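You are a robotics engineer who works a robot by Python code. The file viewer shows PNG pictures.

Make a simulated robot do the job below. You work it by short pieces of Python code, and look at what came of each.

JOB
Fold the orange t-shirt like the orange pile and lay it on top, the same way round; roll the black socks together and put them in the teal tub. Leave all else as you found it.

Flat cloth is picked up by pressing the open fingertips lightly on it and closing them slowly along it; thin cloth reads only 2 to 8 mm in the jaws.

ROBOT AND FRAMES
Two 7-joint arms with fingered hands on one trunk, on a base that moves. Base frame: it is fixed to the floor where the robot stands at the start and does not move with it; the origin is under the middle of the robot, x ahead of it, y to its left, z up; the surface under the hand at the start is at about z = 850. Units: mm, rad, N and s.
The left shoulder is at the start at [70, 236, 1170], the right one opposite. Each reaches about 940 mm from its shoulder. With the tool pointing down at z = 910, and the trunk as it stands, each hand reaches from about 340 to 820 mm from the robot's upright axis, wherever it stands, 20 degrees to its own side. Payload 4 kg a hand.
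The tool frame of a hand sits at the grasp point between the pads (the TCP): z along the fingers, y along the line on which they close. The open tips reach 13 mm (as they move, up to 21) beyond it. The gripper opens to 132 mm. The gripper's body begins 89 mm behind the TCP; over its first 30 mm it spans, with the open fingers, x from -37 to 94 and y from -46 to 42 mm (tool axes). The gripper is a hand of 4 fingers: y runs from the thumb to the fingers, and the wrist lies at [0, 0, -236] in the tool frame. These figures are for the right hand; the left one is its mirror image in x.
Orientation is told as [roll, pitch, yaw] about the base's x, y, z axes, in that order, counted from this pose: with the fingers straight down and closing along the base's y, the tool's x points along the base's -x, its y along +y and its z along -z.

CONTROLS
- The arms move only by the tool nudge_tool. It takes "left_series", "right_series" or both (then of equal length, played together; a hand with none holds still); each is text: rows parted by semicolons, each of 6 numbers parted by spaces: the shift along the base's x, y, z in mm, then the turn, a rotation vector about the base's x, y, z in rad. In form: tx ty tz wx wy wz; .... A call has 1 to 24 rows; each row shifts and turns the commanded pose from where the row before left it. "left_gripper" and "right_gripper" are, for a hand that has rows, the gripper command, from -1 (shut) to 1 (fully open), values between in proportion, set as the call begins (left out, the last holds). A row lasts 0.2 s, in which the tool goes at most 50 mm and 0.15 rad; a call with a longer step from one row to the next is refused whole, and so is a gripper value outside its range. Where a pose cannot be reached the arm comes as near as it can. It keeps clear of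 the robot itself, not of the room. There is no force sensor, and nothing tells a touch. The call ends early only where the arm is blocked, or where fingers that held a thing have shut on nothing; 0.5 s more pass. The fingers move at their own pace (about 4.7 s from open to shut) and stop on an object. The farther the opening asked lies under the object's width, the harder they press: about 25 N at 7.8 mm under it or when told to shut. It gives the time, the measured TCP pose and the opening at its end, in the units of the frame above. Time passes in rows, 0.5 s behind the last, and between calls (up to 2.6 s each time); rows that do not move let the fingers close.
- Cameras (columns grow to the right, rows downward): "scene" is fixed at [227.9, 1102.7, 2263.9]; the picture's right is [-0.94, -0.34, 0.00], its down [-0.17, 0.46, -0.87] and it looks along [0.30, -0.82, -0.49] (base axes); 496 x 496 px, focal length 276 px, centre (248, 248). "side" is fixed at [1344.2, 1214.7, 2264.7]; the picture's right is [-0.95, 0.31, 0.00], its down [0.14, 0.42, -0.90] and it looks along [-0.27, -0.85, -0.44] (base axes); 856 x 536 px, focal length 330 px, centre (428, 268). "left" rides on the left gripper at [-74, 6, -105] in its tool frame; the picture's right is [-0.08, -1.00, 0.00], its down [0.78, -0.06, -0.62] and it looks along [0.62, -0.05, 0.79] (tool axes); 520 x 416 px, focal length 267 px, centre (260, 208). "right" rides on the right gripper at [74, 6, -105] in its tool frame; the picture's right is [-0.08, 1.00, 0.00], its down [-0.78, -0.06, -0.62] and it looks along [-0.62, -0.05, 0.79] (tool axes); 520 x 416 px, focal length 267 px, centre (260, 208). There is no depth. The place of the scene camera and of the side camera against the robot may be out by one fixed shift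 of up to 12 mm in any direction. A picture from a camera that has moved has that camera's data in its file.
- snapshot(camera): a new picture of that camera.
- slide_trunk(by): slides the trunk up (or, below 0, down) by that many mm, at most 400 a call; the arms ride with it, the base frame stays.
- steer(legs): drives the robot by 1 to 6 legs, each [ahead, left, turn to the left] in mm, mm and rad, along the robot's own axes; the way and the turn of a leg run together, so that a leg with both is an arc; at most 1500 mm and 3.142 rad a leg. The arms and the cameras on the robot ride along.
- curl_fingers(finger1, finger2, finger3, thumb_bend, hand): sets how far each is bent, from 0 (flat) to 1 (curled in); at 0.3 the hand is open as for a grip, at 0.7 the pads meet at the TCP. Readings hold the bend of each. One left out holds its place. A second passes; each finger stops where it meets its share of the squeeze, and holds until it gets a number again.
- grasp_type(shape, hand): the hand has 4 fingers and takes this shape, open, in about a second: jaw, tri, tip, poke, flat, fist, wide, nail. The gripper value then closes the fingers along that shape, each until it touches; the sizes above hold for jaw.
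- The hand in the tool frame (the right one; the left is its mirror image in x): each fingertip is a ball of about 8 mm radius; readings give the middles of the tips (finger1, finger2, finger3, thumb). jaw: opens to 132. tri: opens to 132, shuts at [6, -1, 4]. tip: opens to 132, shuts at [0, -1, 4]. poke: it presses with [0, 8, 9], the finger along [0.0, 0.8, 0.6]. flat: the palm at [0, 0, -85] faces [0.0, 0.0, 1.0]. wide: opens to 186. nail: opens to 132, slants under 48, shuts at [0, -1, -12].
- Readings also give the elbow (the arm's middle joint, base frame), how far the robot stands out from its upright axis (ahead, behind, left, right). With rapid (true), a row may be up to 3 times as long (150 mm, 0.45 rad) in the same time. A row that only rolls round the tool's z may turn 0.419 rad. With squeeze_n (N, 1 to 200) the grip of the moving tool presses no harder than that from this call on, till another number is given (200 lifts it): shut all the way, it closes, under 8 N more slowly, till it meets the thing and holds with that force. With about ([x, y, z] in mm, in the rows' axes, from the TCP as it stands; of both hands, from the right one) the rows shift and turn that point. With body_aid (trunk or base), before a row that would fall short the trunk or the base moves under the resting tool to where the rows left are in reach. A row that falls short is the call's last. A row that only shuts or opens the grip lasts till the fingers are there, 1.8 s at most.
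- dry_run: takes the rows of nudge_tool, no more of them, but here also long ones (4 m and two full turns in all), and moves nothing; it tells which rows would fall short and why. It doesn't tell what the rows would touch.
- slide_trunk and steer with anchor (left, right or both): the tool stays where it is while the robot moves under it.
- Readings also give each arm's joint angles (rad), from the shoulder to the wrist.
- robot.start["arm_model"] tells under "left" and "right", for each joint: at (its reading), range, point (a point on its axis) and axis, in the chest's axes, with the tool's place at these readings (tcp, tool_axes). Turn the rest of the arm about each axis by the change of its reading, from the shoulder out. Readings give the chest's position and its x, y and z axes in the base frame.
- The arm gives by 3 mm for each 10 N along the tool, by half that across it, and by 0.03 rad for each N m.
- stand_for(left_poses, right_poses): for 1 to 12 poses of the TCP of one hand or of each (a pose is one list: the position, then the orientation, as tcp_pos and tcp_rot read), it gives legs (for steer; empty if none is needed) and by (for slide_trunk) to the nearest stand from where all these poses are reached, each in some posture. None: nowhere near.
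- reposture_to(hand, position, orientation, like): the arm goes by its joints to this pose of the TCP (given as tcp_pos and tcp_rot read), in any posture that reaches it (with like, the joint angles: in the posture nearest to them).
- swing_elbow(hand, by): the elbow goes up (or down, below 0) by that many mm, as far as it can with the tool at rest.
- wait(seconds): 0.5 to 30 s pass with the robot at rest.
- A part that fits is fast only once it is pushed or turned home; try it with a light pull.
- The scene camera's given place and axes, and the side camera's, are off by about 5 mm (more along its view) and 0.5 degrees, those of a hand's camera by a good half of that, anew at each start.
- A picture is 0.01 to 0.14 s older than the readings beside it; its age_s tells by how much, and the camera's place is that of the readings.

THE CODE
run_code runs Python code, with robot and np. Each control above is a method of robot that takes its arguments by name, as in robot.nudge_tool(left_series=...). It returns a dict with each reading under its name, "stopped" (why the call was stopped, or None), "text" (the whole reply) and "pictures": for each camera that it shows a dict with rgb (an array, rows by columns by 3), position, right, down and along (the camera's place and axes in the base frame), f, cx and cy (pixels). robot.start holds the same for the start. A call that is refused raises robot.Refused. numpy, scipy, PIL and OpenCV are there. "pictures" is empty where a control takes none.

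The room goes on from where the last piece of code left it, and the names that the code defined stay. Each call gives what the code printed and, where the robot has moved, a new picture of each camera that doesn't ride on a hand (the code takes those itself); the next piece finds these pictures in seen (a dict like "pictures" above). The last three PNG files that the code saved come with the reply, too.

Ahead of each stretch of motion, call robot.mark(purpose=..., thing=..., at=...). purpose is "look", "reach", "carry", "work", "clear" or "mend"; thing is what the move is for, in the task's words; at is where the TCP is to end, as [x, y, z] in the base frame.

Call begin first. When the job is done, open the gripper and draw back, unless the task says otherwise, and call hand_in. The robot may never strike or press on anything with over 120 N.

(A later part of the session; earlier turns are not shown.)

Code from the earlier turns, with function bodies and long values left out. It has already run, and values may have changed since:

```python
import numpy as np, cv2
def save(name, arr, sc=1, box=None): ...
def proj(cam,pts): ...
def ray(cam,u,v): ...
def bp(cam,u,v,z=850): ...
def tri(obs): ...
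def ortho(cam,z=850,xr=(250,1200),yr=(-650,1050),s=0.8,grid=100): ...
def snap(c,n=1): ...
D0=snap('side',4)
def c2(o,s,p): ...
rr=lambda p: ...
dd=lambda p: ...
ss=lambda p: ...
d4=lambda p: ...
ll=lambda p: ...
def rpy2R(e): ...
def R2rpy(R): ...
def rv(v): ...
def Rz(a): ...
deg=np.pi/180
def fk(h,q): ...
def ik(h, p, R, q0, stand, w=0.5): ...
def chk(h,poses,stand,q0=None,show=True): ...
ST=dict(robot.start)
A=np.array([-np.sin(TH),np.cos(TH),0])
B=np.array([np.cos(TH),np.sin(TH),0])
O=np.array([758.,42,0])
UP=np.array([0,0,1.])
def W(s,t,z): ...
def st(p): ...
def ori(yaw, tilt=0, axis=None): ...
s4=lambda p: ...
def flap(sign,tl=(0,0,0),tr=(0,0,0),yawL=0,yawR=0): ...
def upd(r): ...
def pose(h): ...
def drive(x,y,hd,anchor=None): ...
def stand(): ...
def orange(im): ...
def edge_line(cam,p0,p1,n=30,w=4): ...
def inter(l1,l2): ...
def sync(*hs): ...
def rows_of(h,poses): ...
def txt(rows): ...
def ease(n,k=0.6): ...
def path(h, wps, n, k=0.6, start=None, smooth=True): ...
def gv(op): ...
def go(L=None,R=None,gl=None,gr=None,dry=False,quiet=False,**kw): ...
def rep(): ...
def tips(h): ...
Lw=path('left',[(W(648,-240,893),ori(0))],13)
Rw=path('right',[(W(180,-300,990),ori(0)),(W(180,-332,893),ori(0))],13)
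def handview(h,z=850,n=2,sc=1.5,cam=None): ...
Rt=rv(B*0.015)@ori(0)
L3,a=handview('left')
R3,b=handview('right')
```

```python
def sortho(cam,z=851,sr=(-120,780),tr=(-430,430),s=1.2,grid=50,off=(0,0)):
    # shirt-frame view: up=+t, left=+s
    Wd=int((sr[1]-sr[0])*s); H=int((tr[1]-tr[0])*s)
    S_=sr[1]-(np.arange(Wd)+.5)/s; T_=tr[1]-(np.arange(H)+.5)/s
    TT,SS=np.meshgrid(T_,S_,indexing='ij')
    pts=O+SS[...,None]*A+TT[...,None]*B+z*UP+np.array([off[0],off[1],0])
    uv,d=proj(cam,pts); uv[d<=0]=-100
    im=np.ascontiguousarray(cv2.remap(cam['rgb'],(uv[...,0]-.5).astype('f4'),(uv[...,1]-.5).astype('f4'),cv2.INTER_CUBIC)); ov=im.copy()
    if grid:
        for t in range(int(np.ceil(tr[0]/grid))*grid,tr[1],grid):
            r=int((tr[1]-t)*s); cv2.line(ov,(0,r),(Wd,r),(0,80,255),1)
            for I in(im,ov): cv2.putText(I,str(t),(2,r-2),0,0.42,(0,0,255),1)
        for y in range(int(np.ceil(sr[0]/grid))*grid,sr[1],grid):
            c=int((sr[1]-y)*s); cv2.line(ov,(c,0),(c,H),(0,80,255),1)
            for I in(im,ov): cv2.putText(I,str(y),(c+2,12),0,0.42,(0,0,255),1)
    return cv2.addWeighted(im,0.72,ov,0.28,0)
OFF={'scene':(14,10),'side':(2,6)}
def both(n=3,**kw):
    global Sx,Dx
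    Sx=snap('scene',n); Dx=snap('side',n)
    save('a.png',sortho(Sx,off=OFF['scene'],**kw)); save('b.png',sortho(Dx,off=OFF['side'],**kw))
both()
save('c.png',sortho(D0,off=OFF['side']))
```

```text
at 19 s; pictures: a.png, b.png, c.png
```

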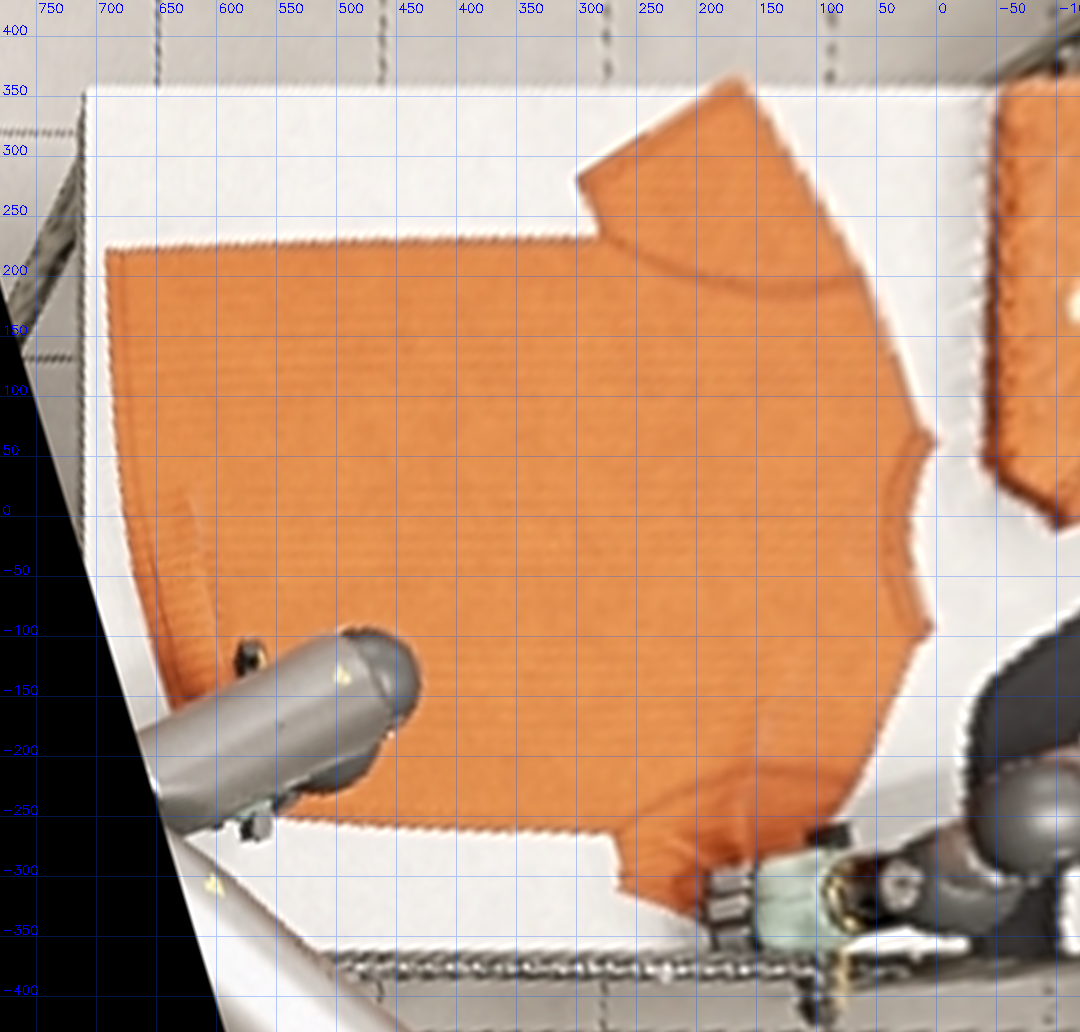

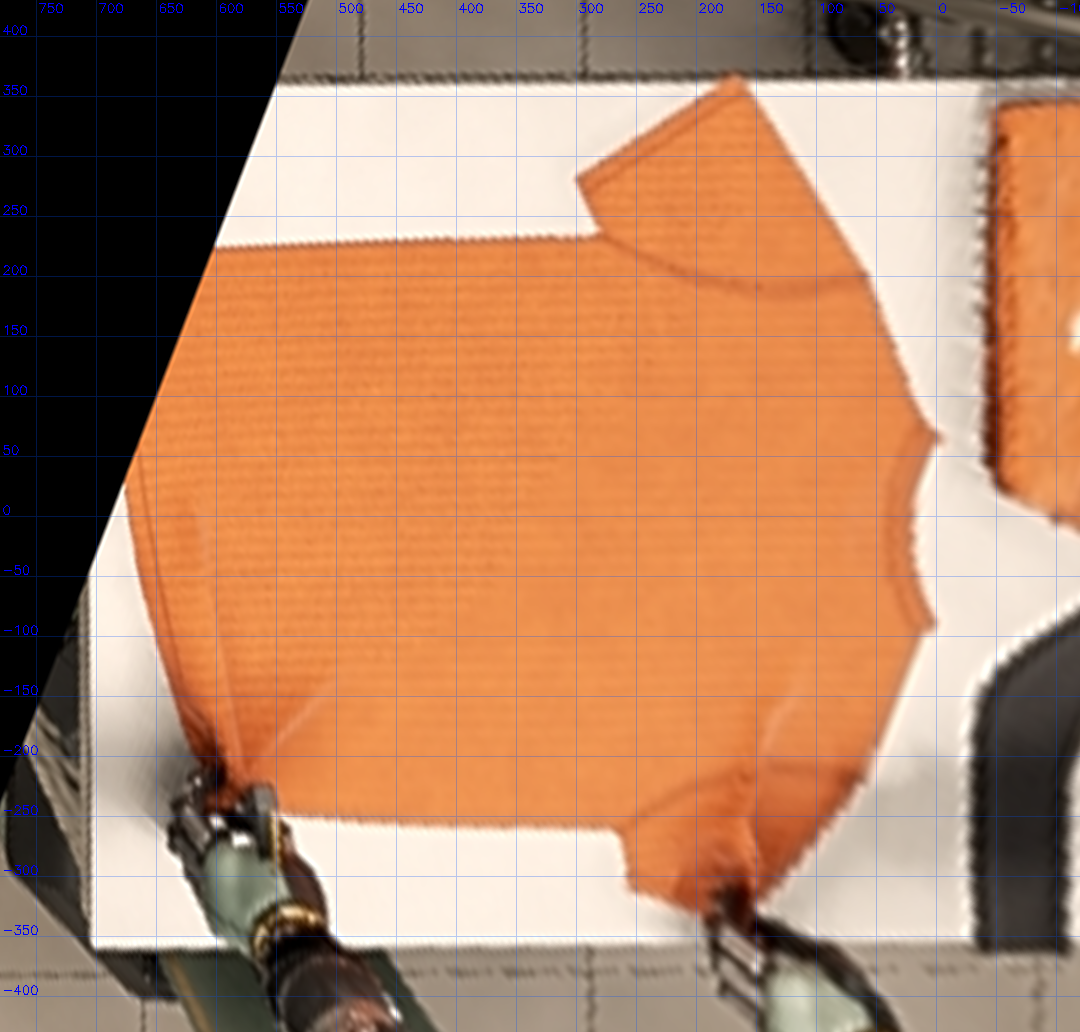

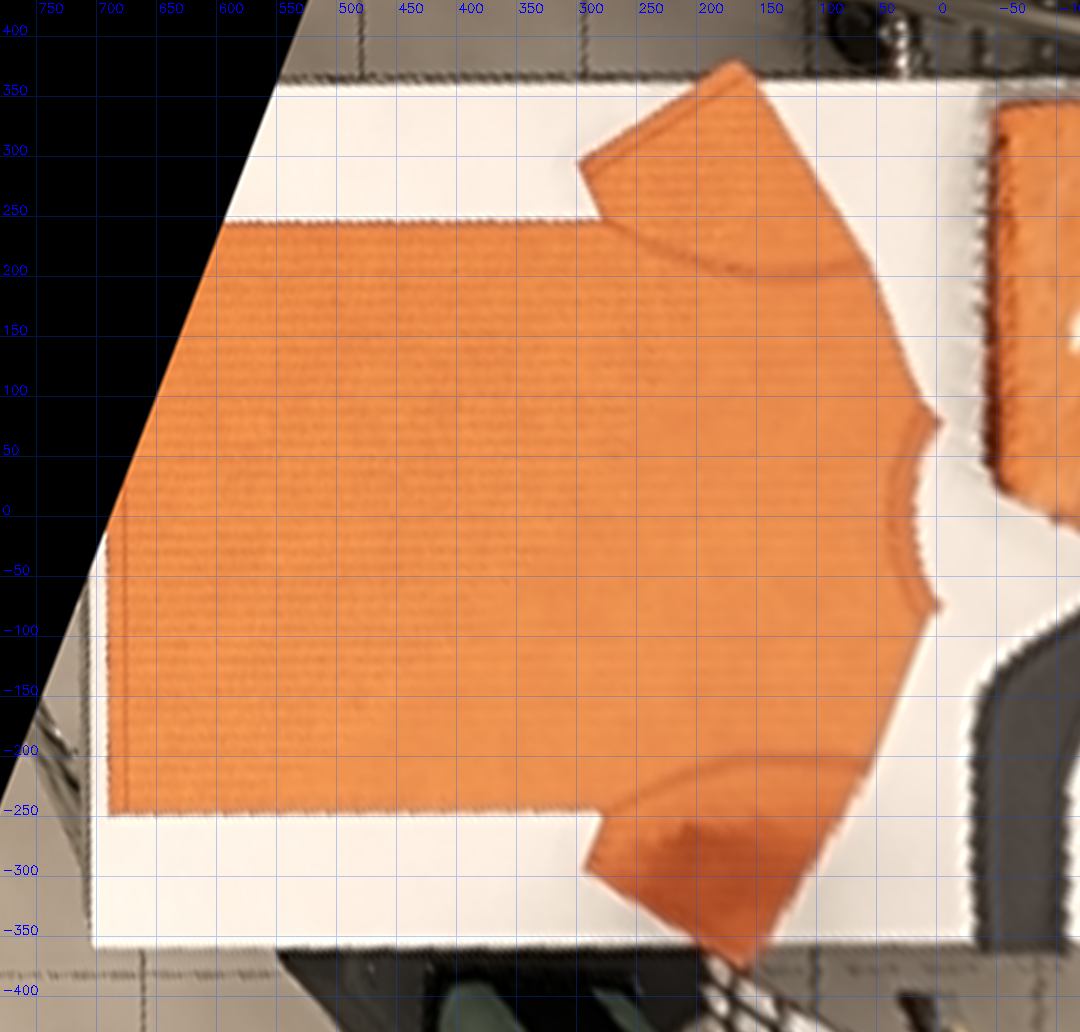

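```python
robot.mark(purpose='work',thing='orange t-shirt (fold the near side in)',at=[float(v) for v in W(618,-70,872)])
Lw=[(W(618,-240,864),Rt),(W(618,-240,865.5),Rt),(W(618,-240,866),Rt),(W(618,-238,869),Rt),(W(618,-234,876),ori(0)),(W(618,-228,884),ori(0)),(W(618,-222,892),ori(0))]
Rw=[(W(180,-332,862),Rt),(W(180,-332,863.5),Rt),(W(180,-332,864),Rt),(W(180,-329,870),Rt),(W(180,-320,883),ori(0)),(W(180,-308,899),ori(0)),(W(180,-296,914),ori(0))]
go(Lw,Rw)
L3,a=handview('left'); R3,b=handview('right')
save('a.png',np.hstack([a,b]))
```

```text
left [501.  645.3 892.6] st [ 616.7 -222.9] err [-0.8 -1.3  0.6] rot err 0.005 open 0.0 bend [0.77, 0.65, 0.79, 0.74] tips [[-22.7, -7.6, 0.1], [-0.1, 14.0, 8.3], [23.1, -12.1, -0.9], [-0.6, -2.5, -0.3]] q [1.669, 0.979, -2.1, 2.108, -1.152, -0.18, -2.053]
right [451.2 204.2 914.3] st [ 179.1 -297.3] err [-1.2 -1.   0.3] rot err 0.005 open 3.1 bend [0.79, 0.71, 0.75, 0.65] tips [[23.2, -11.8, -1.5], [-0.1, 4.6, 7.1], [-23.5, -2.7, 3.2], [-0.4, -13.9, 0.8]] q [1.721, 0.602, -2.121, 2.346, -1.14, -0.23, 1.648]
t 21.8 chest z 1319.5
at 22 s; pictures: scene, side, a.png
```

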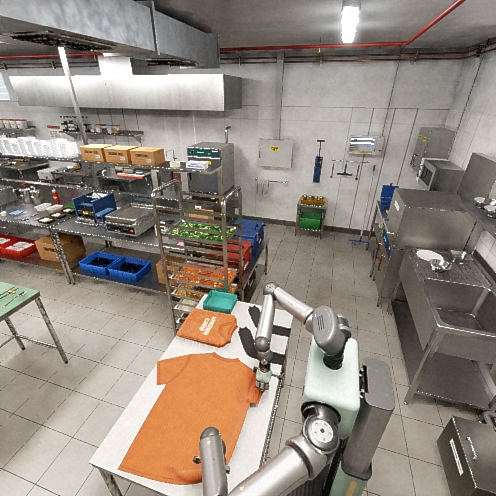

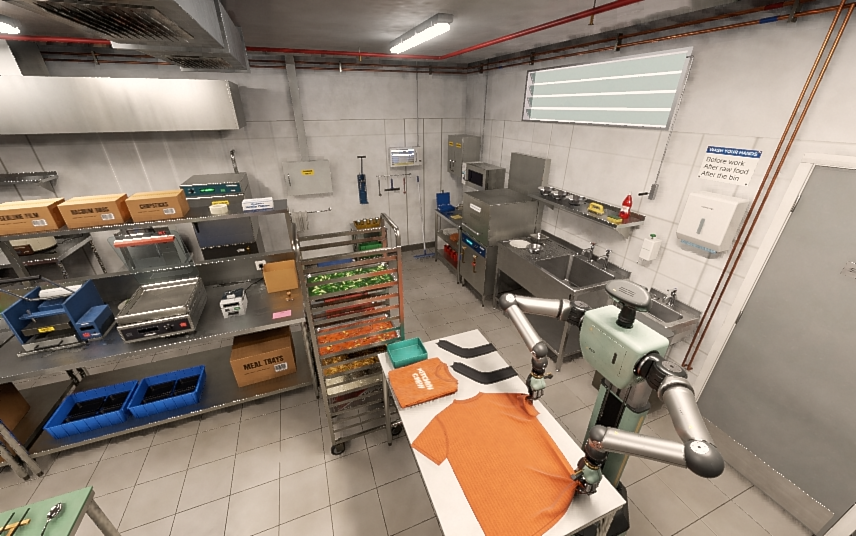

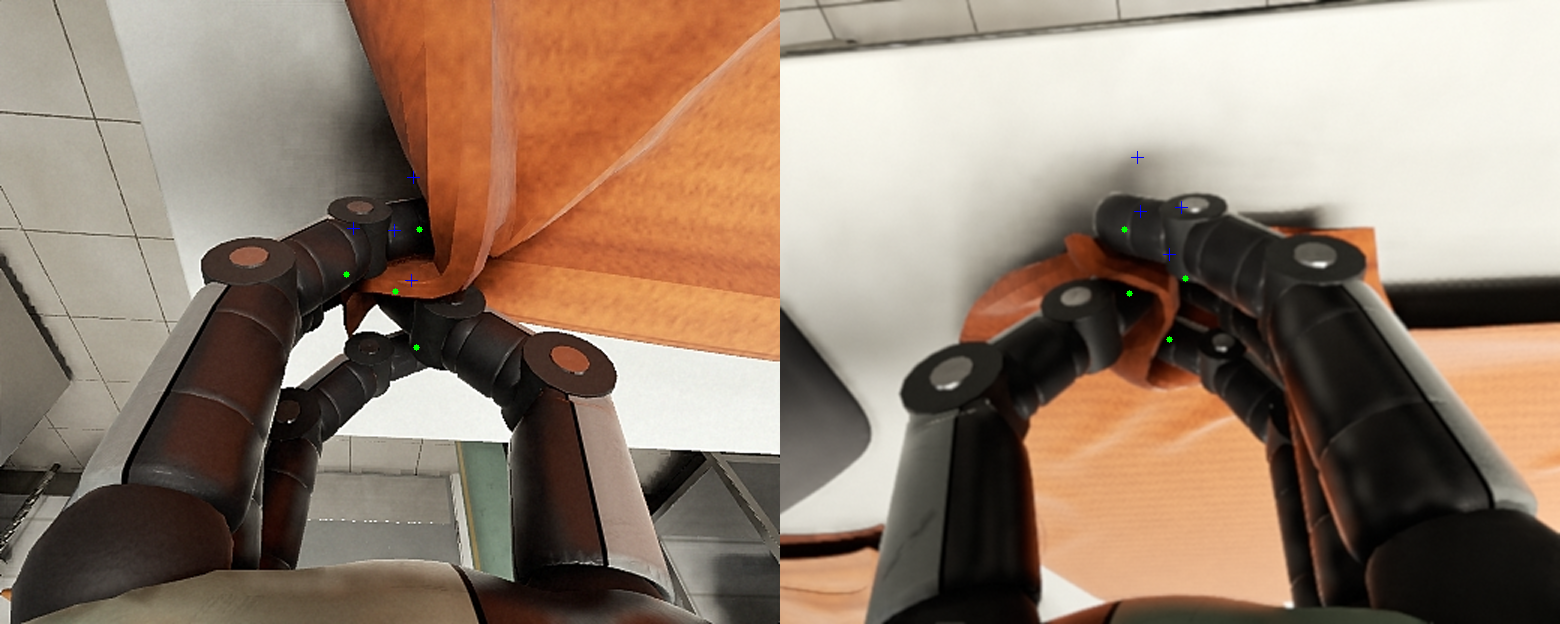

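```python
both()
save('c.png',Dx['rgb'],5,(390,360,640,536))
```

```text
at 22 s; pictures: a.png, b.png, c.png
```

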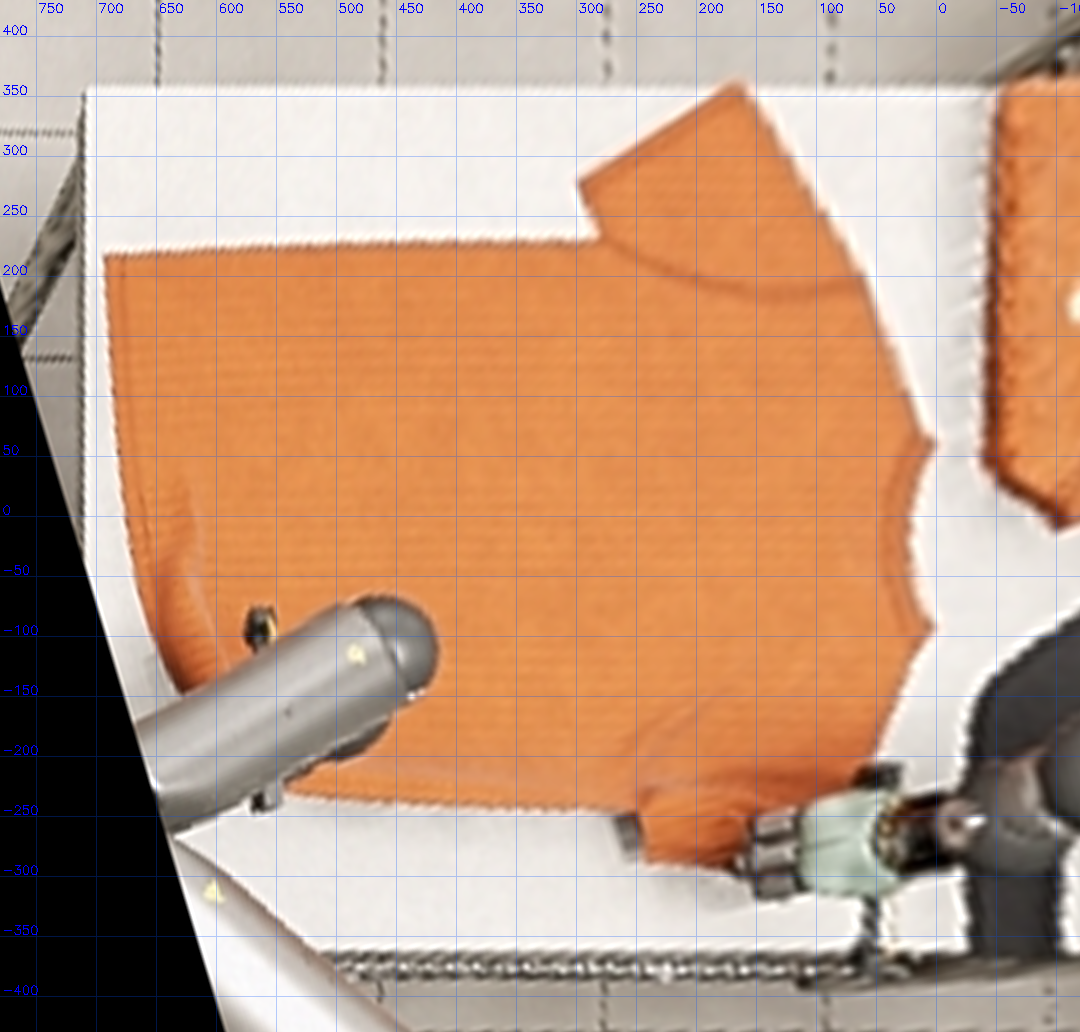

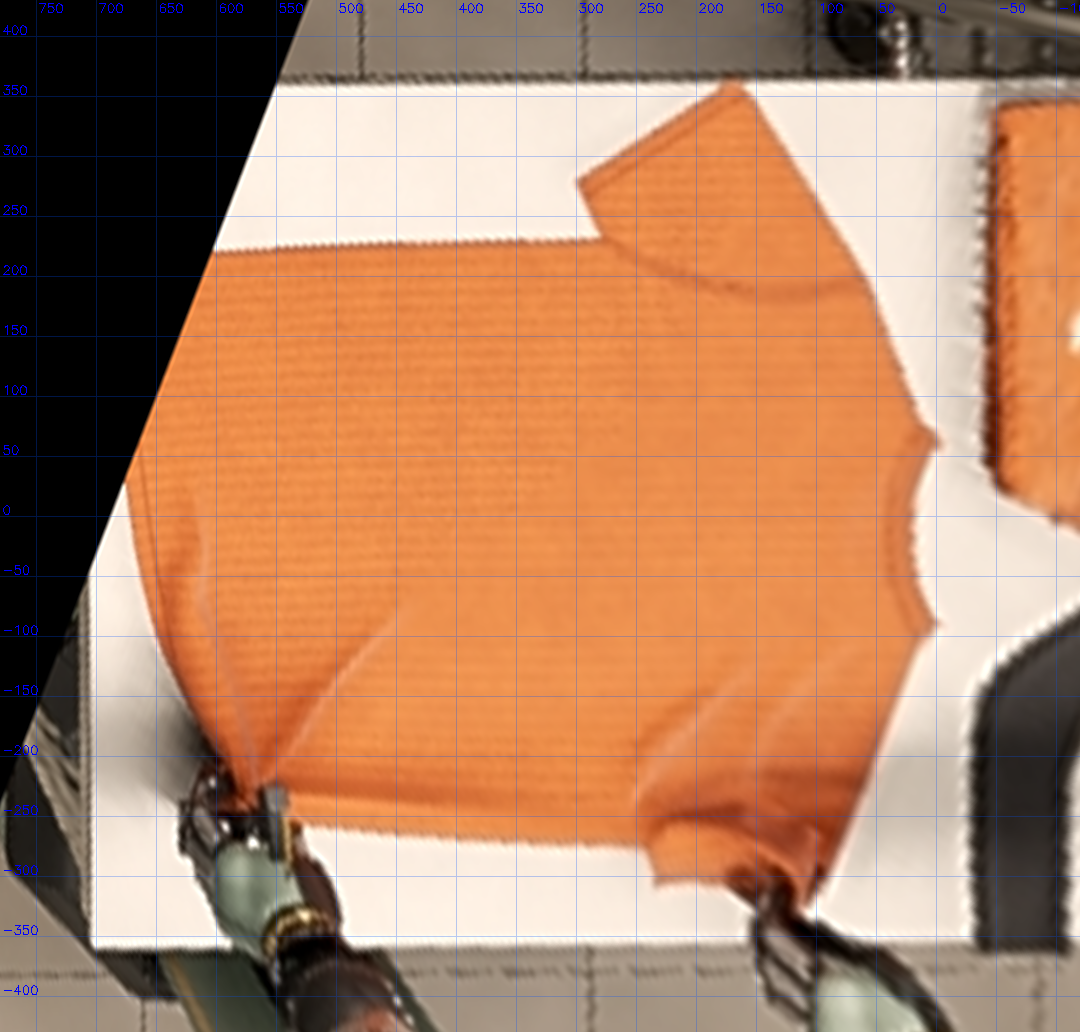

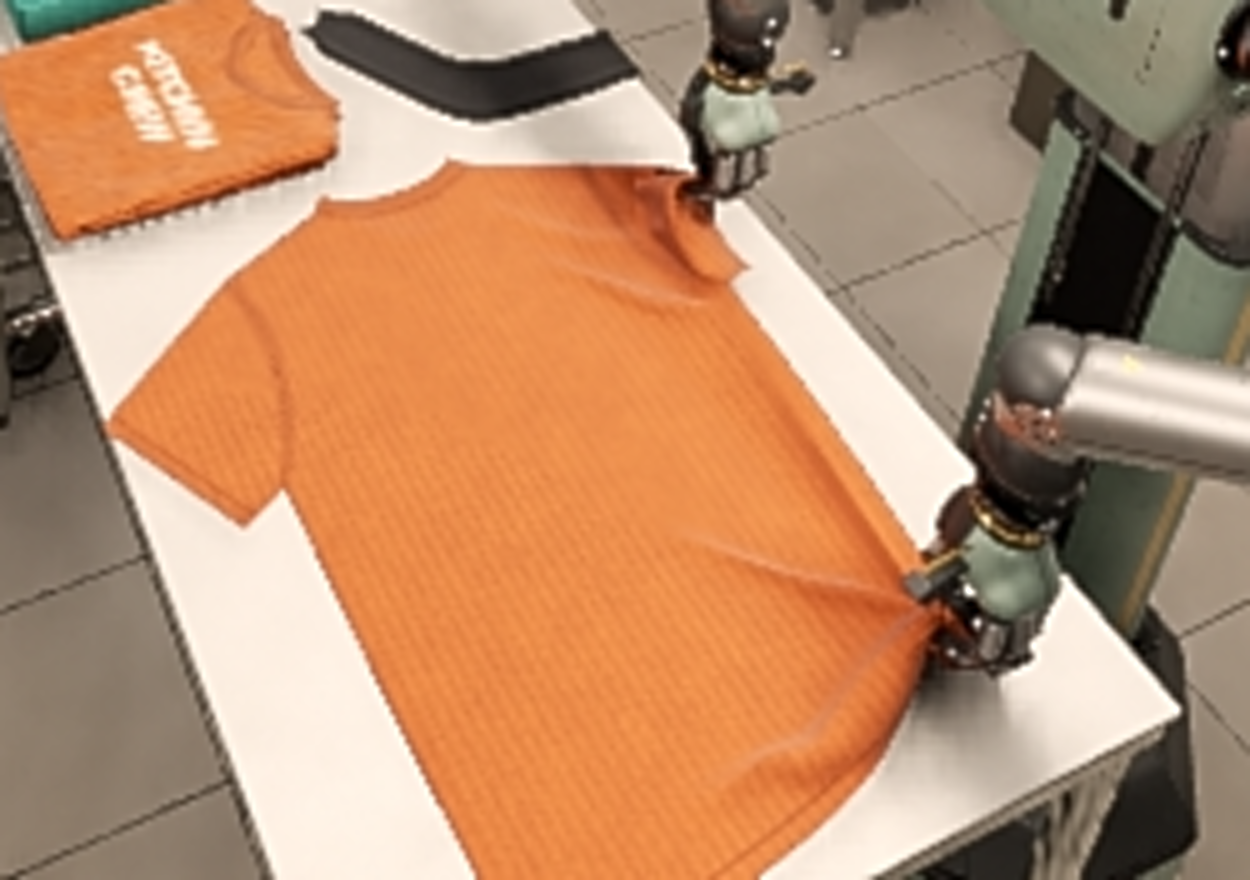

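```python
Lw=path('left',[(W(620,-198,922),ori(0)),(W(622,-165,941),ori(0,5)),(W(624,-125,932),ori(0,12))],12,k=0.4)
Rw=path('right',[(W(181,-228,980),ori(0)),(W(182,-153,1018),ori(0)),(W(184,-70,990),ori(0,3))],12,k=0.4)
go(Lw,Rw)
L3,a=handview('left'); R3,b=handview('right')
both()
save('a.png',np.hstack([a,b]))
save('c.png',np.hstack([cv2.resize(Sx['rgb'][320:496,80:300],None,fx=4,fy=4,interpolation=cv2.INTER_CUBIC),cv2.resize(Dx['rgb'][360:536,400:630],None,fx=4,fy=4,interpolation=cv2.INTER_CUBIC)]))
```

```text
left [598.3 657.8 932.2] st [ 623.8 -125.1] err [-0.1 -0.2  0.2] rot err 0.006 open 0.0 bend [0.77, 0.65, 0.79, 0.74] tips [[-22.7, -7.6, 0.1], [-0.1, 14.0, 8.3], [23.1, -12.1, -0.9], [0.2, -1.6, -0.3]] q [1.73, 0.716, -2.077, 1.581, -1.302, 0.269, -2.297]
right [676.5 221.2 990.4] st [183.5 -71.4] err [-1.3 -0.6  0.4] rot err 0.006 open 2.6 bend [0.79, 0.71, 0.75, 0.65] tips [[23.2, -11.8, -1.5], [-0.1, 4.6, 7.1], [-22.9, -4.0, 3.0], [0.4, -13.4, 1.1]] q [1.854, 0.41, -2.072, 1.553, -1.215, 0.304, 1.112]
t 25.4 chest z 1319.6
at 25 s; pictures: scene, side, b.png, a.png, c.png
```

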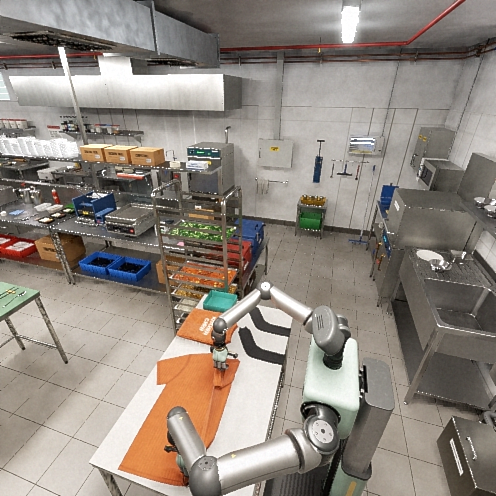

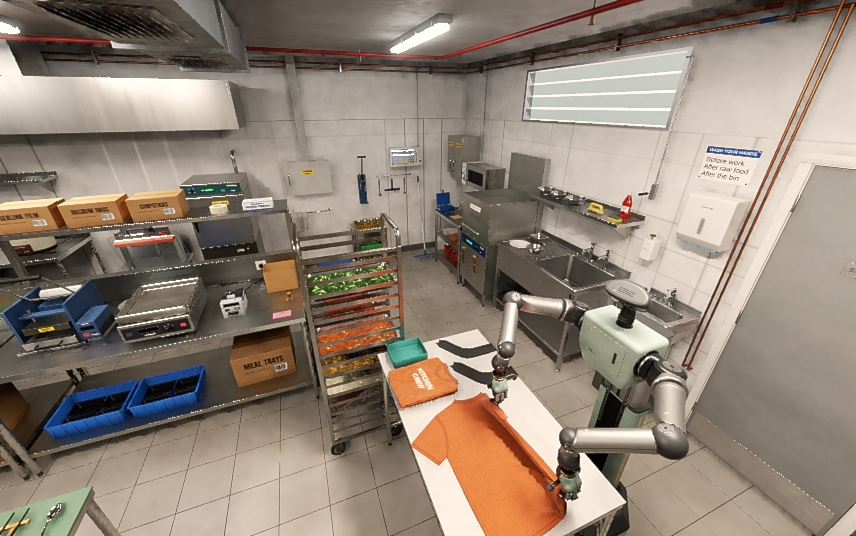

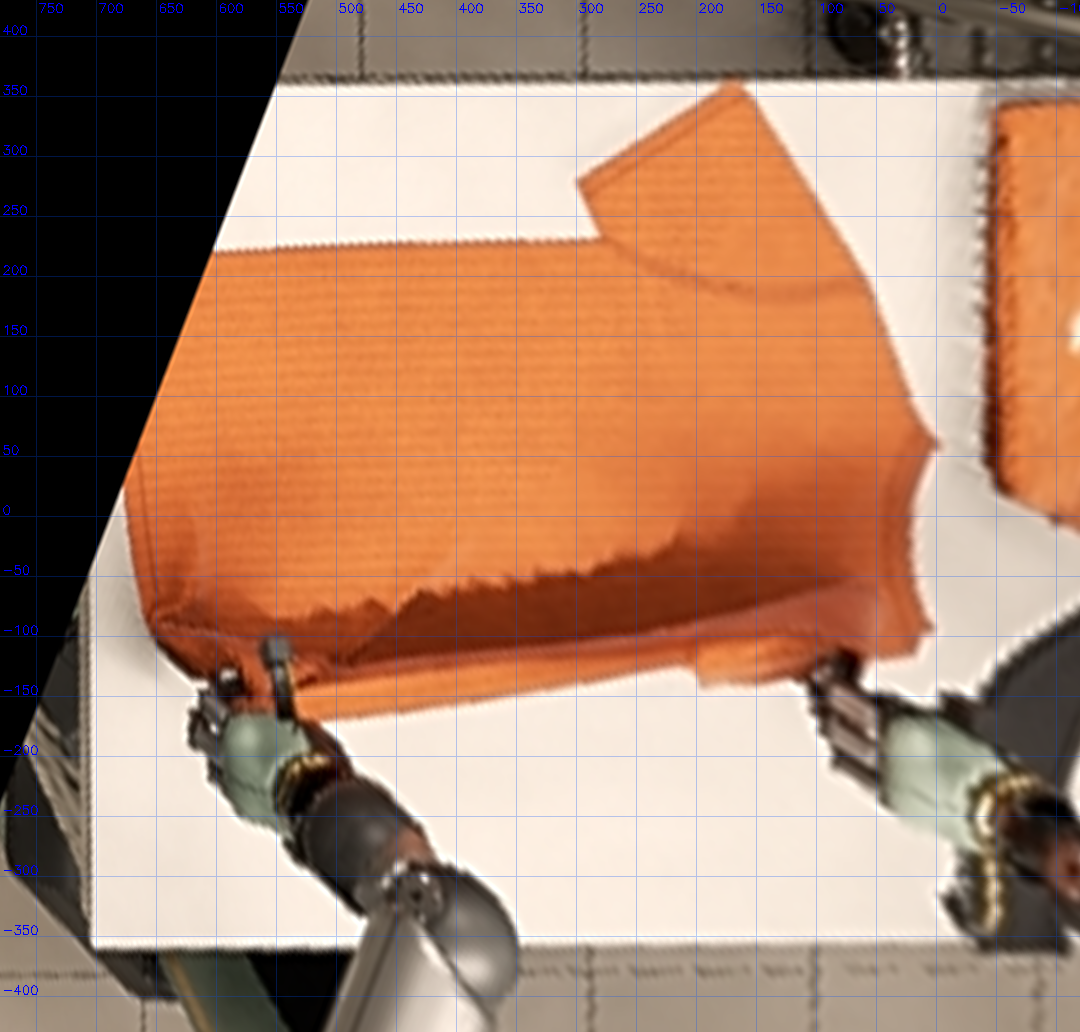

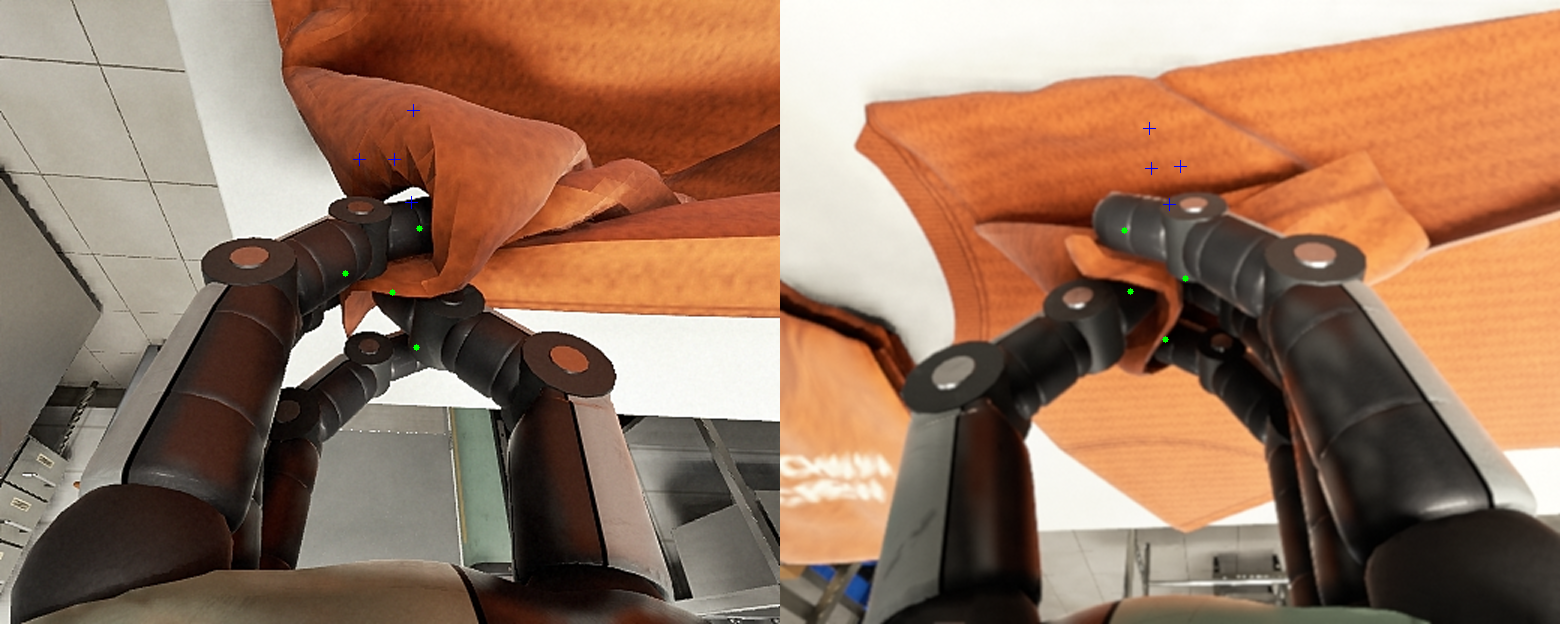

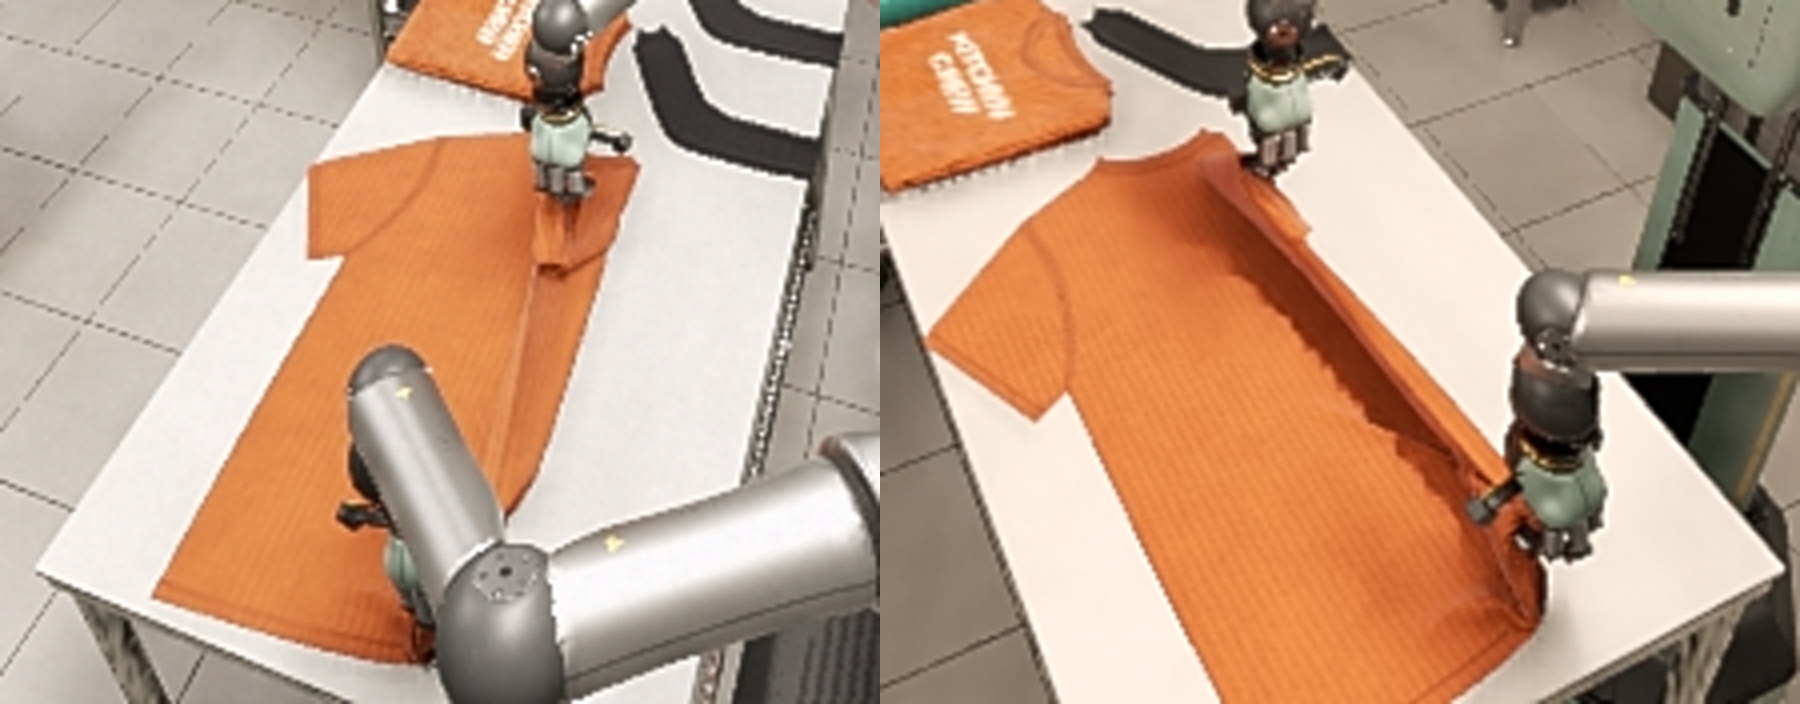

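```python
def sbp(cam,u,v,z=851,name=None):
    p=bp(cam,u,v,z)
    if name: p=p-np.array([*OFF[name],0])
    return st(p)
for p in [(638,165),(605,255),(570,380),(545,460),(525,495),(510,512)]:
    print('scene',p,sbp(Sx,80+p[0]/4,320+p[1]/4,860,'scene'))
for p in [(868,103),(1160,75),(1555,10)]:
    print('right',sbp(R3,(p[0]-780+ (780 if p[0]<780 else 0))/1.5,p[1]/1.5,858))
for p in [(275,0),(285,65),(320,150),(350,195),(410,187)]:
    print('left',sbp(L3,p[0]/1.5,p[1]/1.5,853))
print(L3['position'],st(L3['position']))
save('a.png',sortho(Sx,off=OFF['scene']))
save('b.png',L3['rgb'],4,(150,0,480,260))
save('c.png',Dx['rgb'],12,(520,460,600,536))
```

```text
scene (638, 165) [  26.5 -114.2]
scene (605, 255) [ 179.5 -116.7]
scene (570, 380) [ 352.6 -132.5]
scene (545, 460) [ 447.7 -138.2]
scene (525, 495) [ 488.9 -130.6]
scene (510, 512) [ 509.9 -121.2]
right [  21.2 -120.1]
right [ 180.3 -121.1]
right [ 371.  -133.5]
left [667.5 -69.7]
left [666.5 -89.4]
left [ 655.1 -122. ]
left [ 641.9 -143.7]
left [ 613.6 -136.8]
[ 691.9  668.3 1020.6] [629. -31.]
at 25 s; pictures: a.png, b.png, c.png
```

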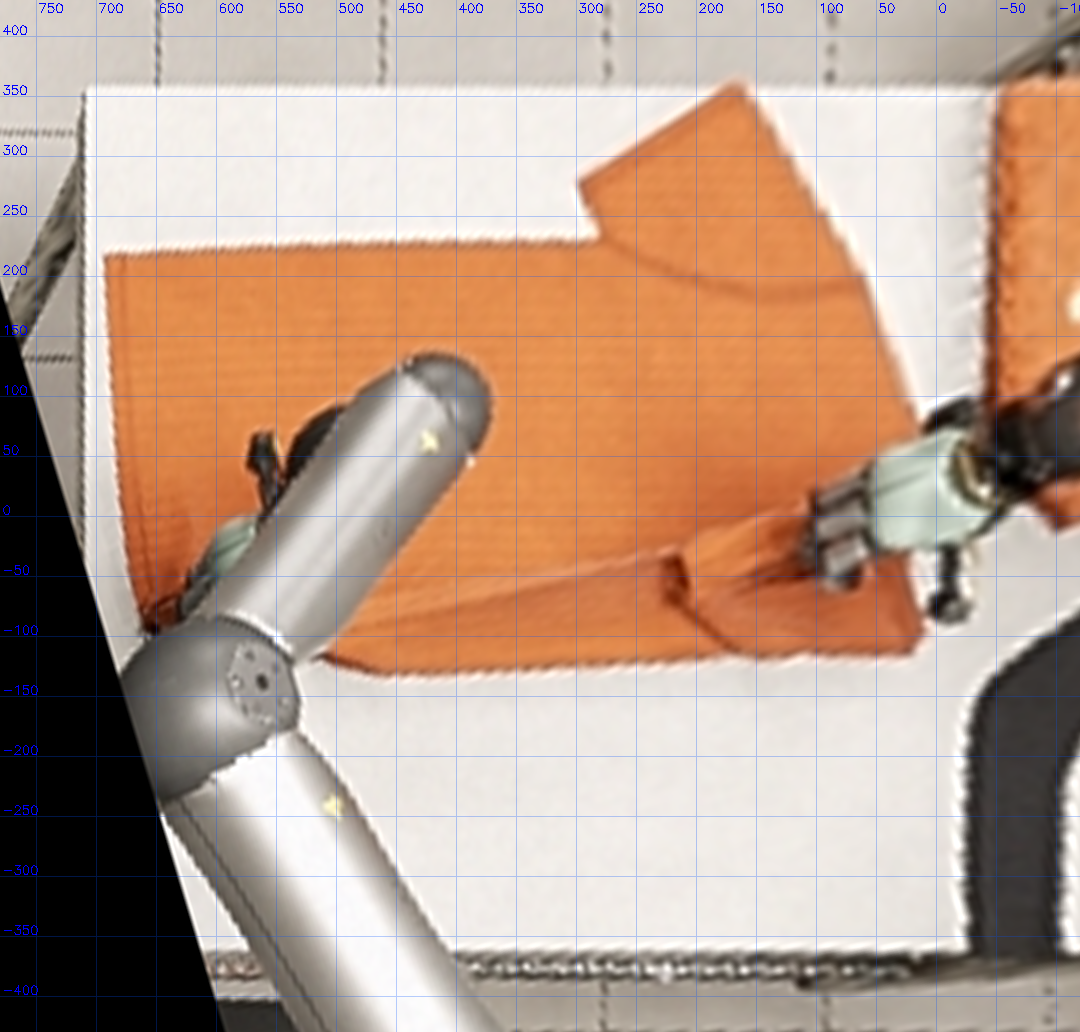

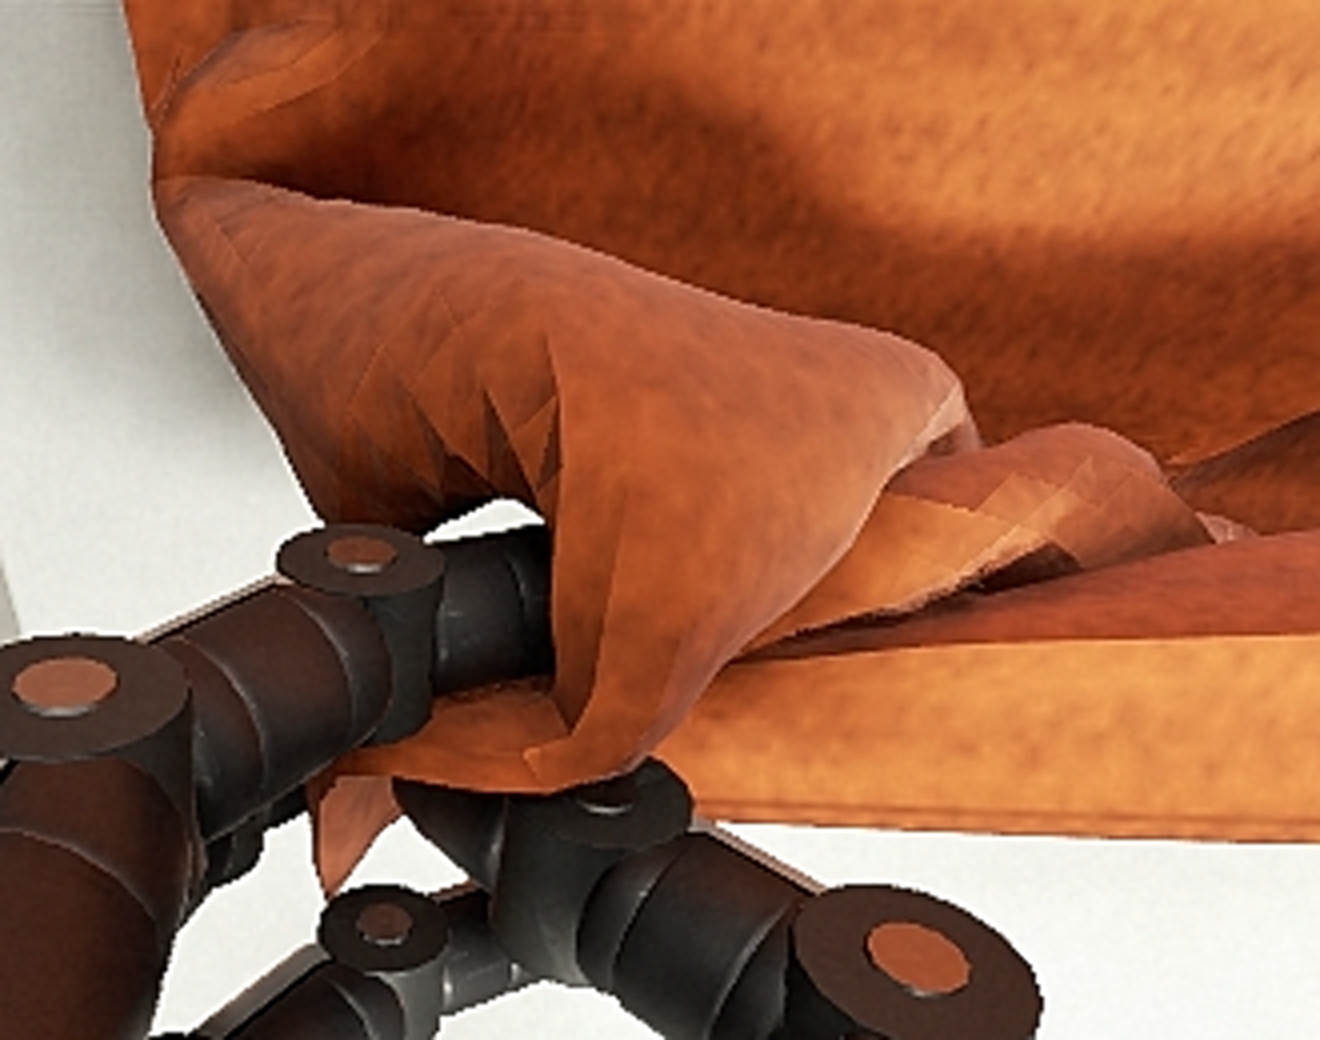

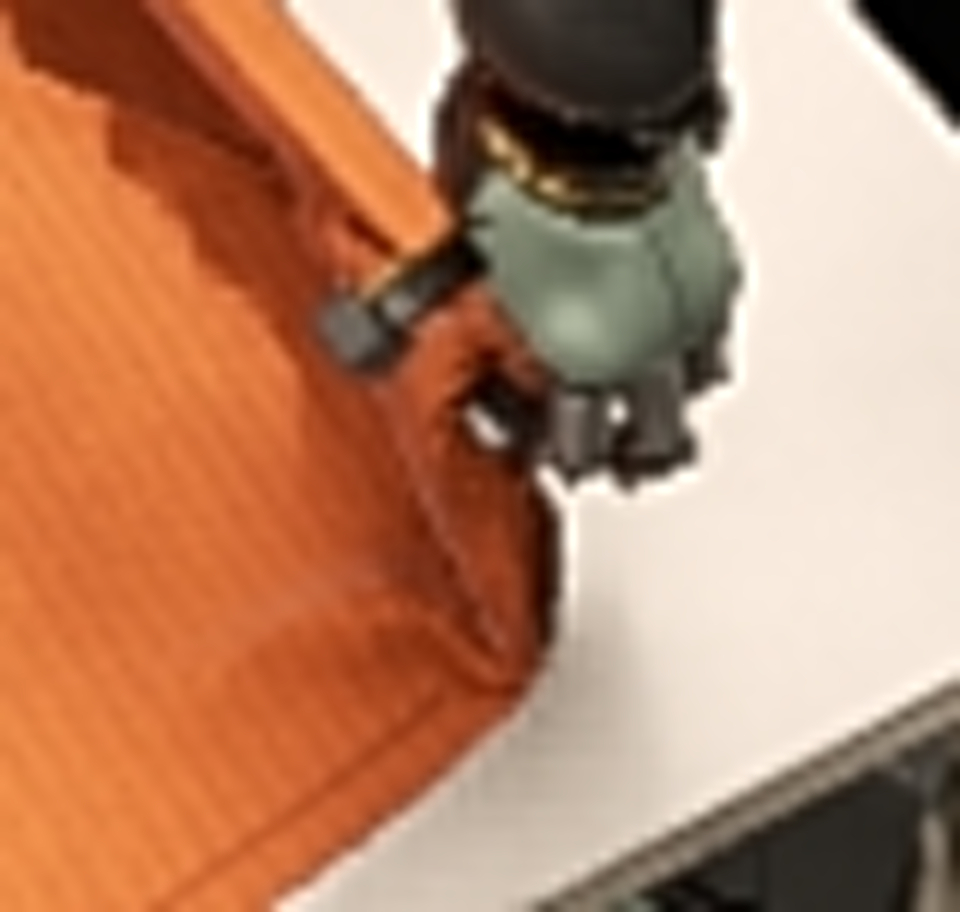

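```python
def maxtilt(h,p,stand_,yaw=0,sign=1,side=0):
    q=np.array(ST[h+'_joint angles']); best=0
    for tl in range(0,91,5):
        R=rv(B*side*deg)@ori(yaw,sign*tl)
        q2,e,er=ik(h,p,R,q,stand_)
        if e>1.5 or er>.01: break
        q=q2; best=tl
    return best,np.round(q,2).tolist()
x,y,hh,z=stand()
for zc in (1320,1390,1455):
    for side in (0,-25,25):
        print(zc,side,maxtilt('left',W(625,-105,895),(x,y,hh,zc),side=side),maxtilt('right',W(184,-30,895),(x,y,hh,zc),side=side))
```

```text
1320 0 (30, [1.56, 0.23, -2.44, 0.79, -1.44, 0.86, -2.74]) (15, [1.6, 0.04, -2.37, 0.81, -1.17, 0.74, 0.78])
1320 -25 (30, [1.53, 0.34, -2.54, 0.73, -1.25, 1.25, -2.97]) (5, [1.58, -0.17, -2.43, 0.8, -1.36, 0.42, 0.95])
1320 25 (25, [1.6, 0.08, -2.54, 0.95, -1.44, 0.63, -2.34]) (20, [1.55, 0.2, -2.4, 0.76, -0.86, 1.11, 0.71])
1390 0 (25, [1.45, 0.29, -2.33, 0.82, -1.28, 0.67, -2.62]) (15, [1.45, -0.04, -2.52, 0.62, -1.02, 0.83, 0.83])
1390 -25 (25, [1.43, 0.41, -2.44, 0.79, -0.96, 1.08, -2.74]) (5, [1.32, -0.29, -2.54, 0.38, -1.35, 0.46, 0.8])
1390 25 (20, [1.42, 0.12, -2.34, 0.83, -1.44, 0.35, -2.35]) (20, [1.38, 0.11, -2.52, 0.53, -0.66, 1.2, 0.8])
1455 0 (25, [1.3, 0.16, -2.54, 0.57, -1.1, 0.86, -2.58]) (10, [1.33, -0.03, -2.48, 0.58, -0.91, 0.67, 0.87])
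1455 -25 (25, [1.21, 0.27, -2.54, 0.44, -0.83, 1.24, -2.72]) (0, [1.17, -0.3, -2.54, 0.29, -1.23, 0.33, 0.83])
1455 25 (20, [1.18, -0.07, -2.54, 0.35, -1.38, 0.53, -2.51]) (15, [1.24, 0.1, -2.49, 0.42, -0.53, 1.1, 0.86])
at 25 s; pictures: none, as the robot has not moved
```

```python
Lw=path('left',[(W(627,-108,915),ori(0,22)),(W(630,-98,890),ori(0,26))],9,k=0.6)
Rw=path('right',[(W(184,-42,945),ori(0,8)),(W(184,-22,892),ori(0,12))],9,k=0.6)
go(Lw,Rw)
def look4(z=851):
    global L3,R3,Sx,Dx
    L3,a=handview('left'); R3,b=handview('right')
    Sx=snap('scene',3); Dx=snap('side',3)
    save('a.png',np.hstack([a,b]))
    save('b.png',np.hstack([sortho(Sx,z=z,off=OFF['scene'],s=1.0),sortho(Dx,z=z,off=OFF['side'],s=1.0)]))
    save('c.png',np.hstack([cv2.resize(Sx['rgb'][320:496,80:300],None,fx=4,fy=4,interpolation=cv2.INTER_CUBIC),cv2.resize(Dx['rgb'][360:536,400:630],None,fx=4,fy=4,interpolation=cv2.INTER_CUBIC)]))
look4(856)
```

```text
left [625.2 665.  889.9] st [629.4 -97.8] err [ 0.2 -0.5 -0.1] rot err 0.004 open 0.0 bend [0.77, 0.65, 0.79, 0.74] tips [[-23.5, -8.2, -1.0], [-0.1, 14.0, 8.3], [23.1, -12.1, -0.9], [0.2, -1.6, -0.3]] q [1.62, 0.337, -2.386, 0.974, -1.316, 0.742, -2.595]
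right [725.6 224.  891.2] st [183.5 -22.2] err [-0.2 -0.5 -0.8] rot err 0.006 open 2.6 bend [0.79, 0.71, 0.75, 0.65] tips [[23.2, -11.8, -1.5], [-0.1, 4.6, 7.1], [-22.9, -4.0, 3.0], [0.4, -13.4, 1.1]] q [1.614, 0.112, -2.267, 0.906, -1.168, 0.592, 0.82]
t 27.6 chest z 1320.7
at 28 s; pictures: scene, side, a.png, b.png, c.png
```

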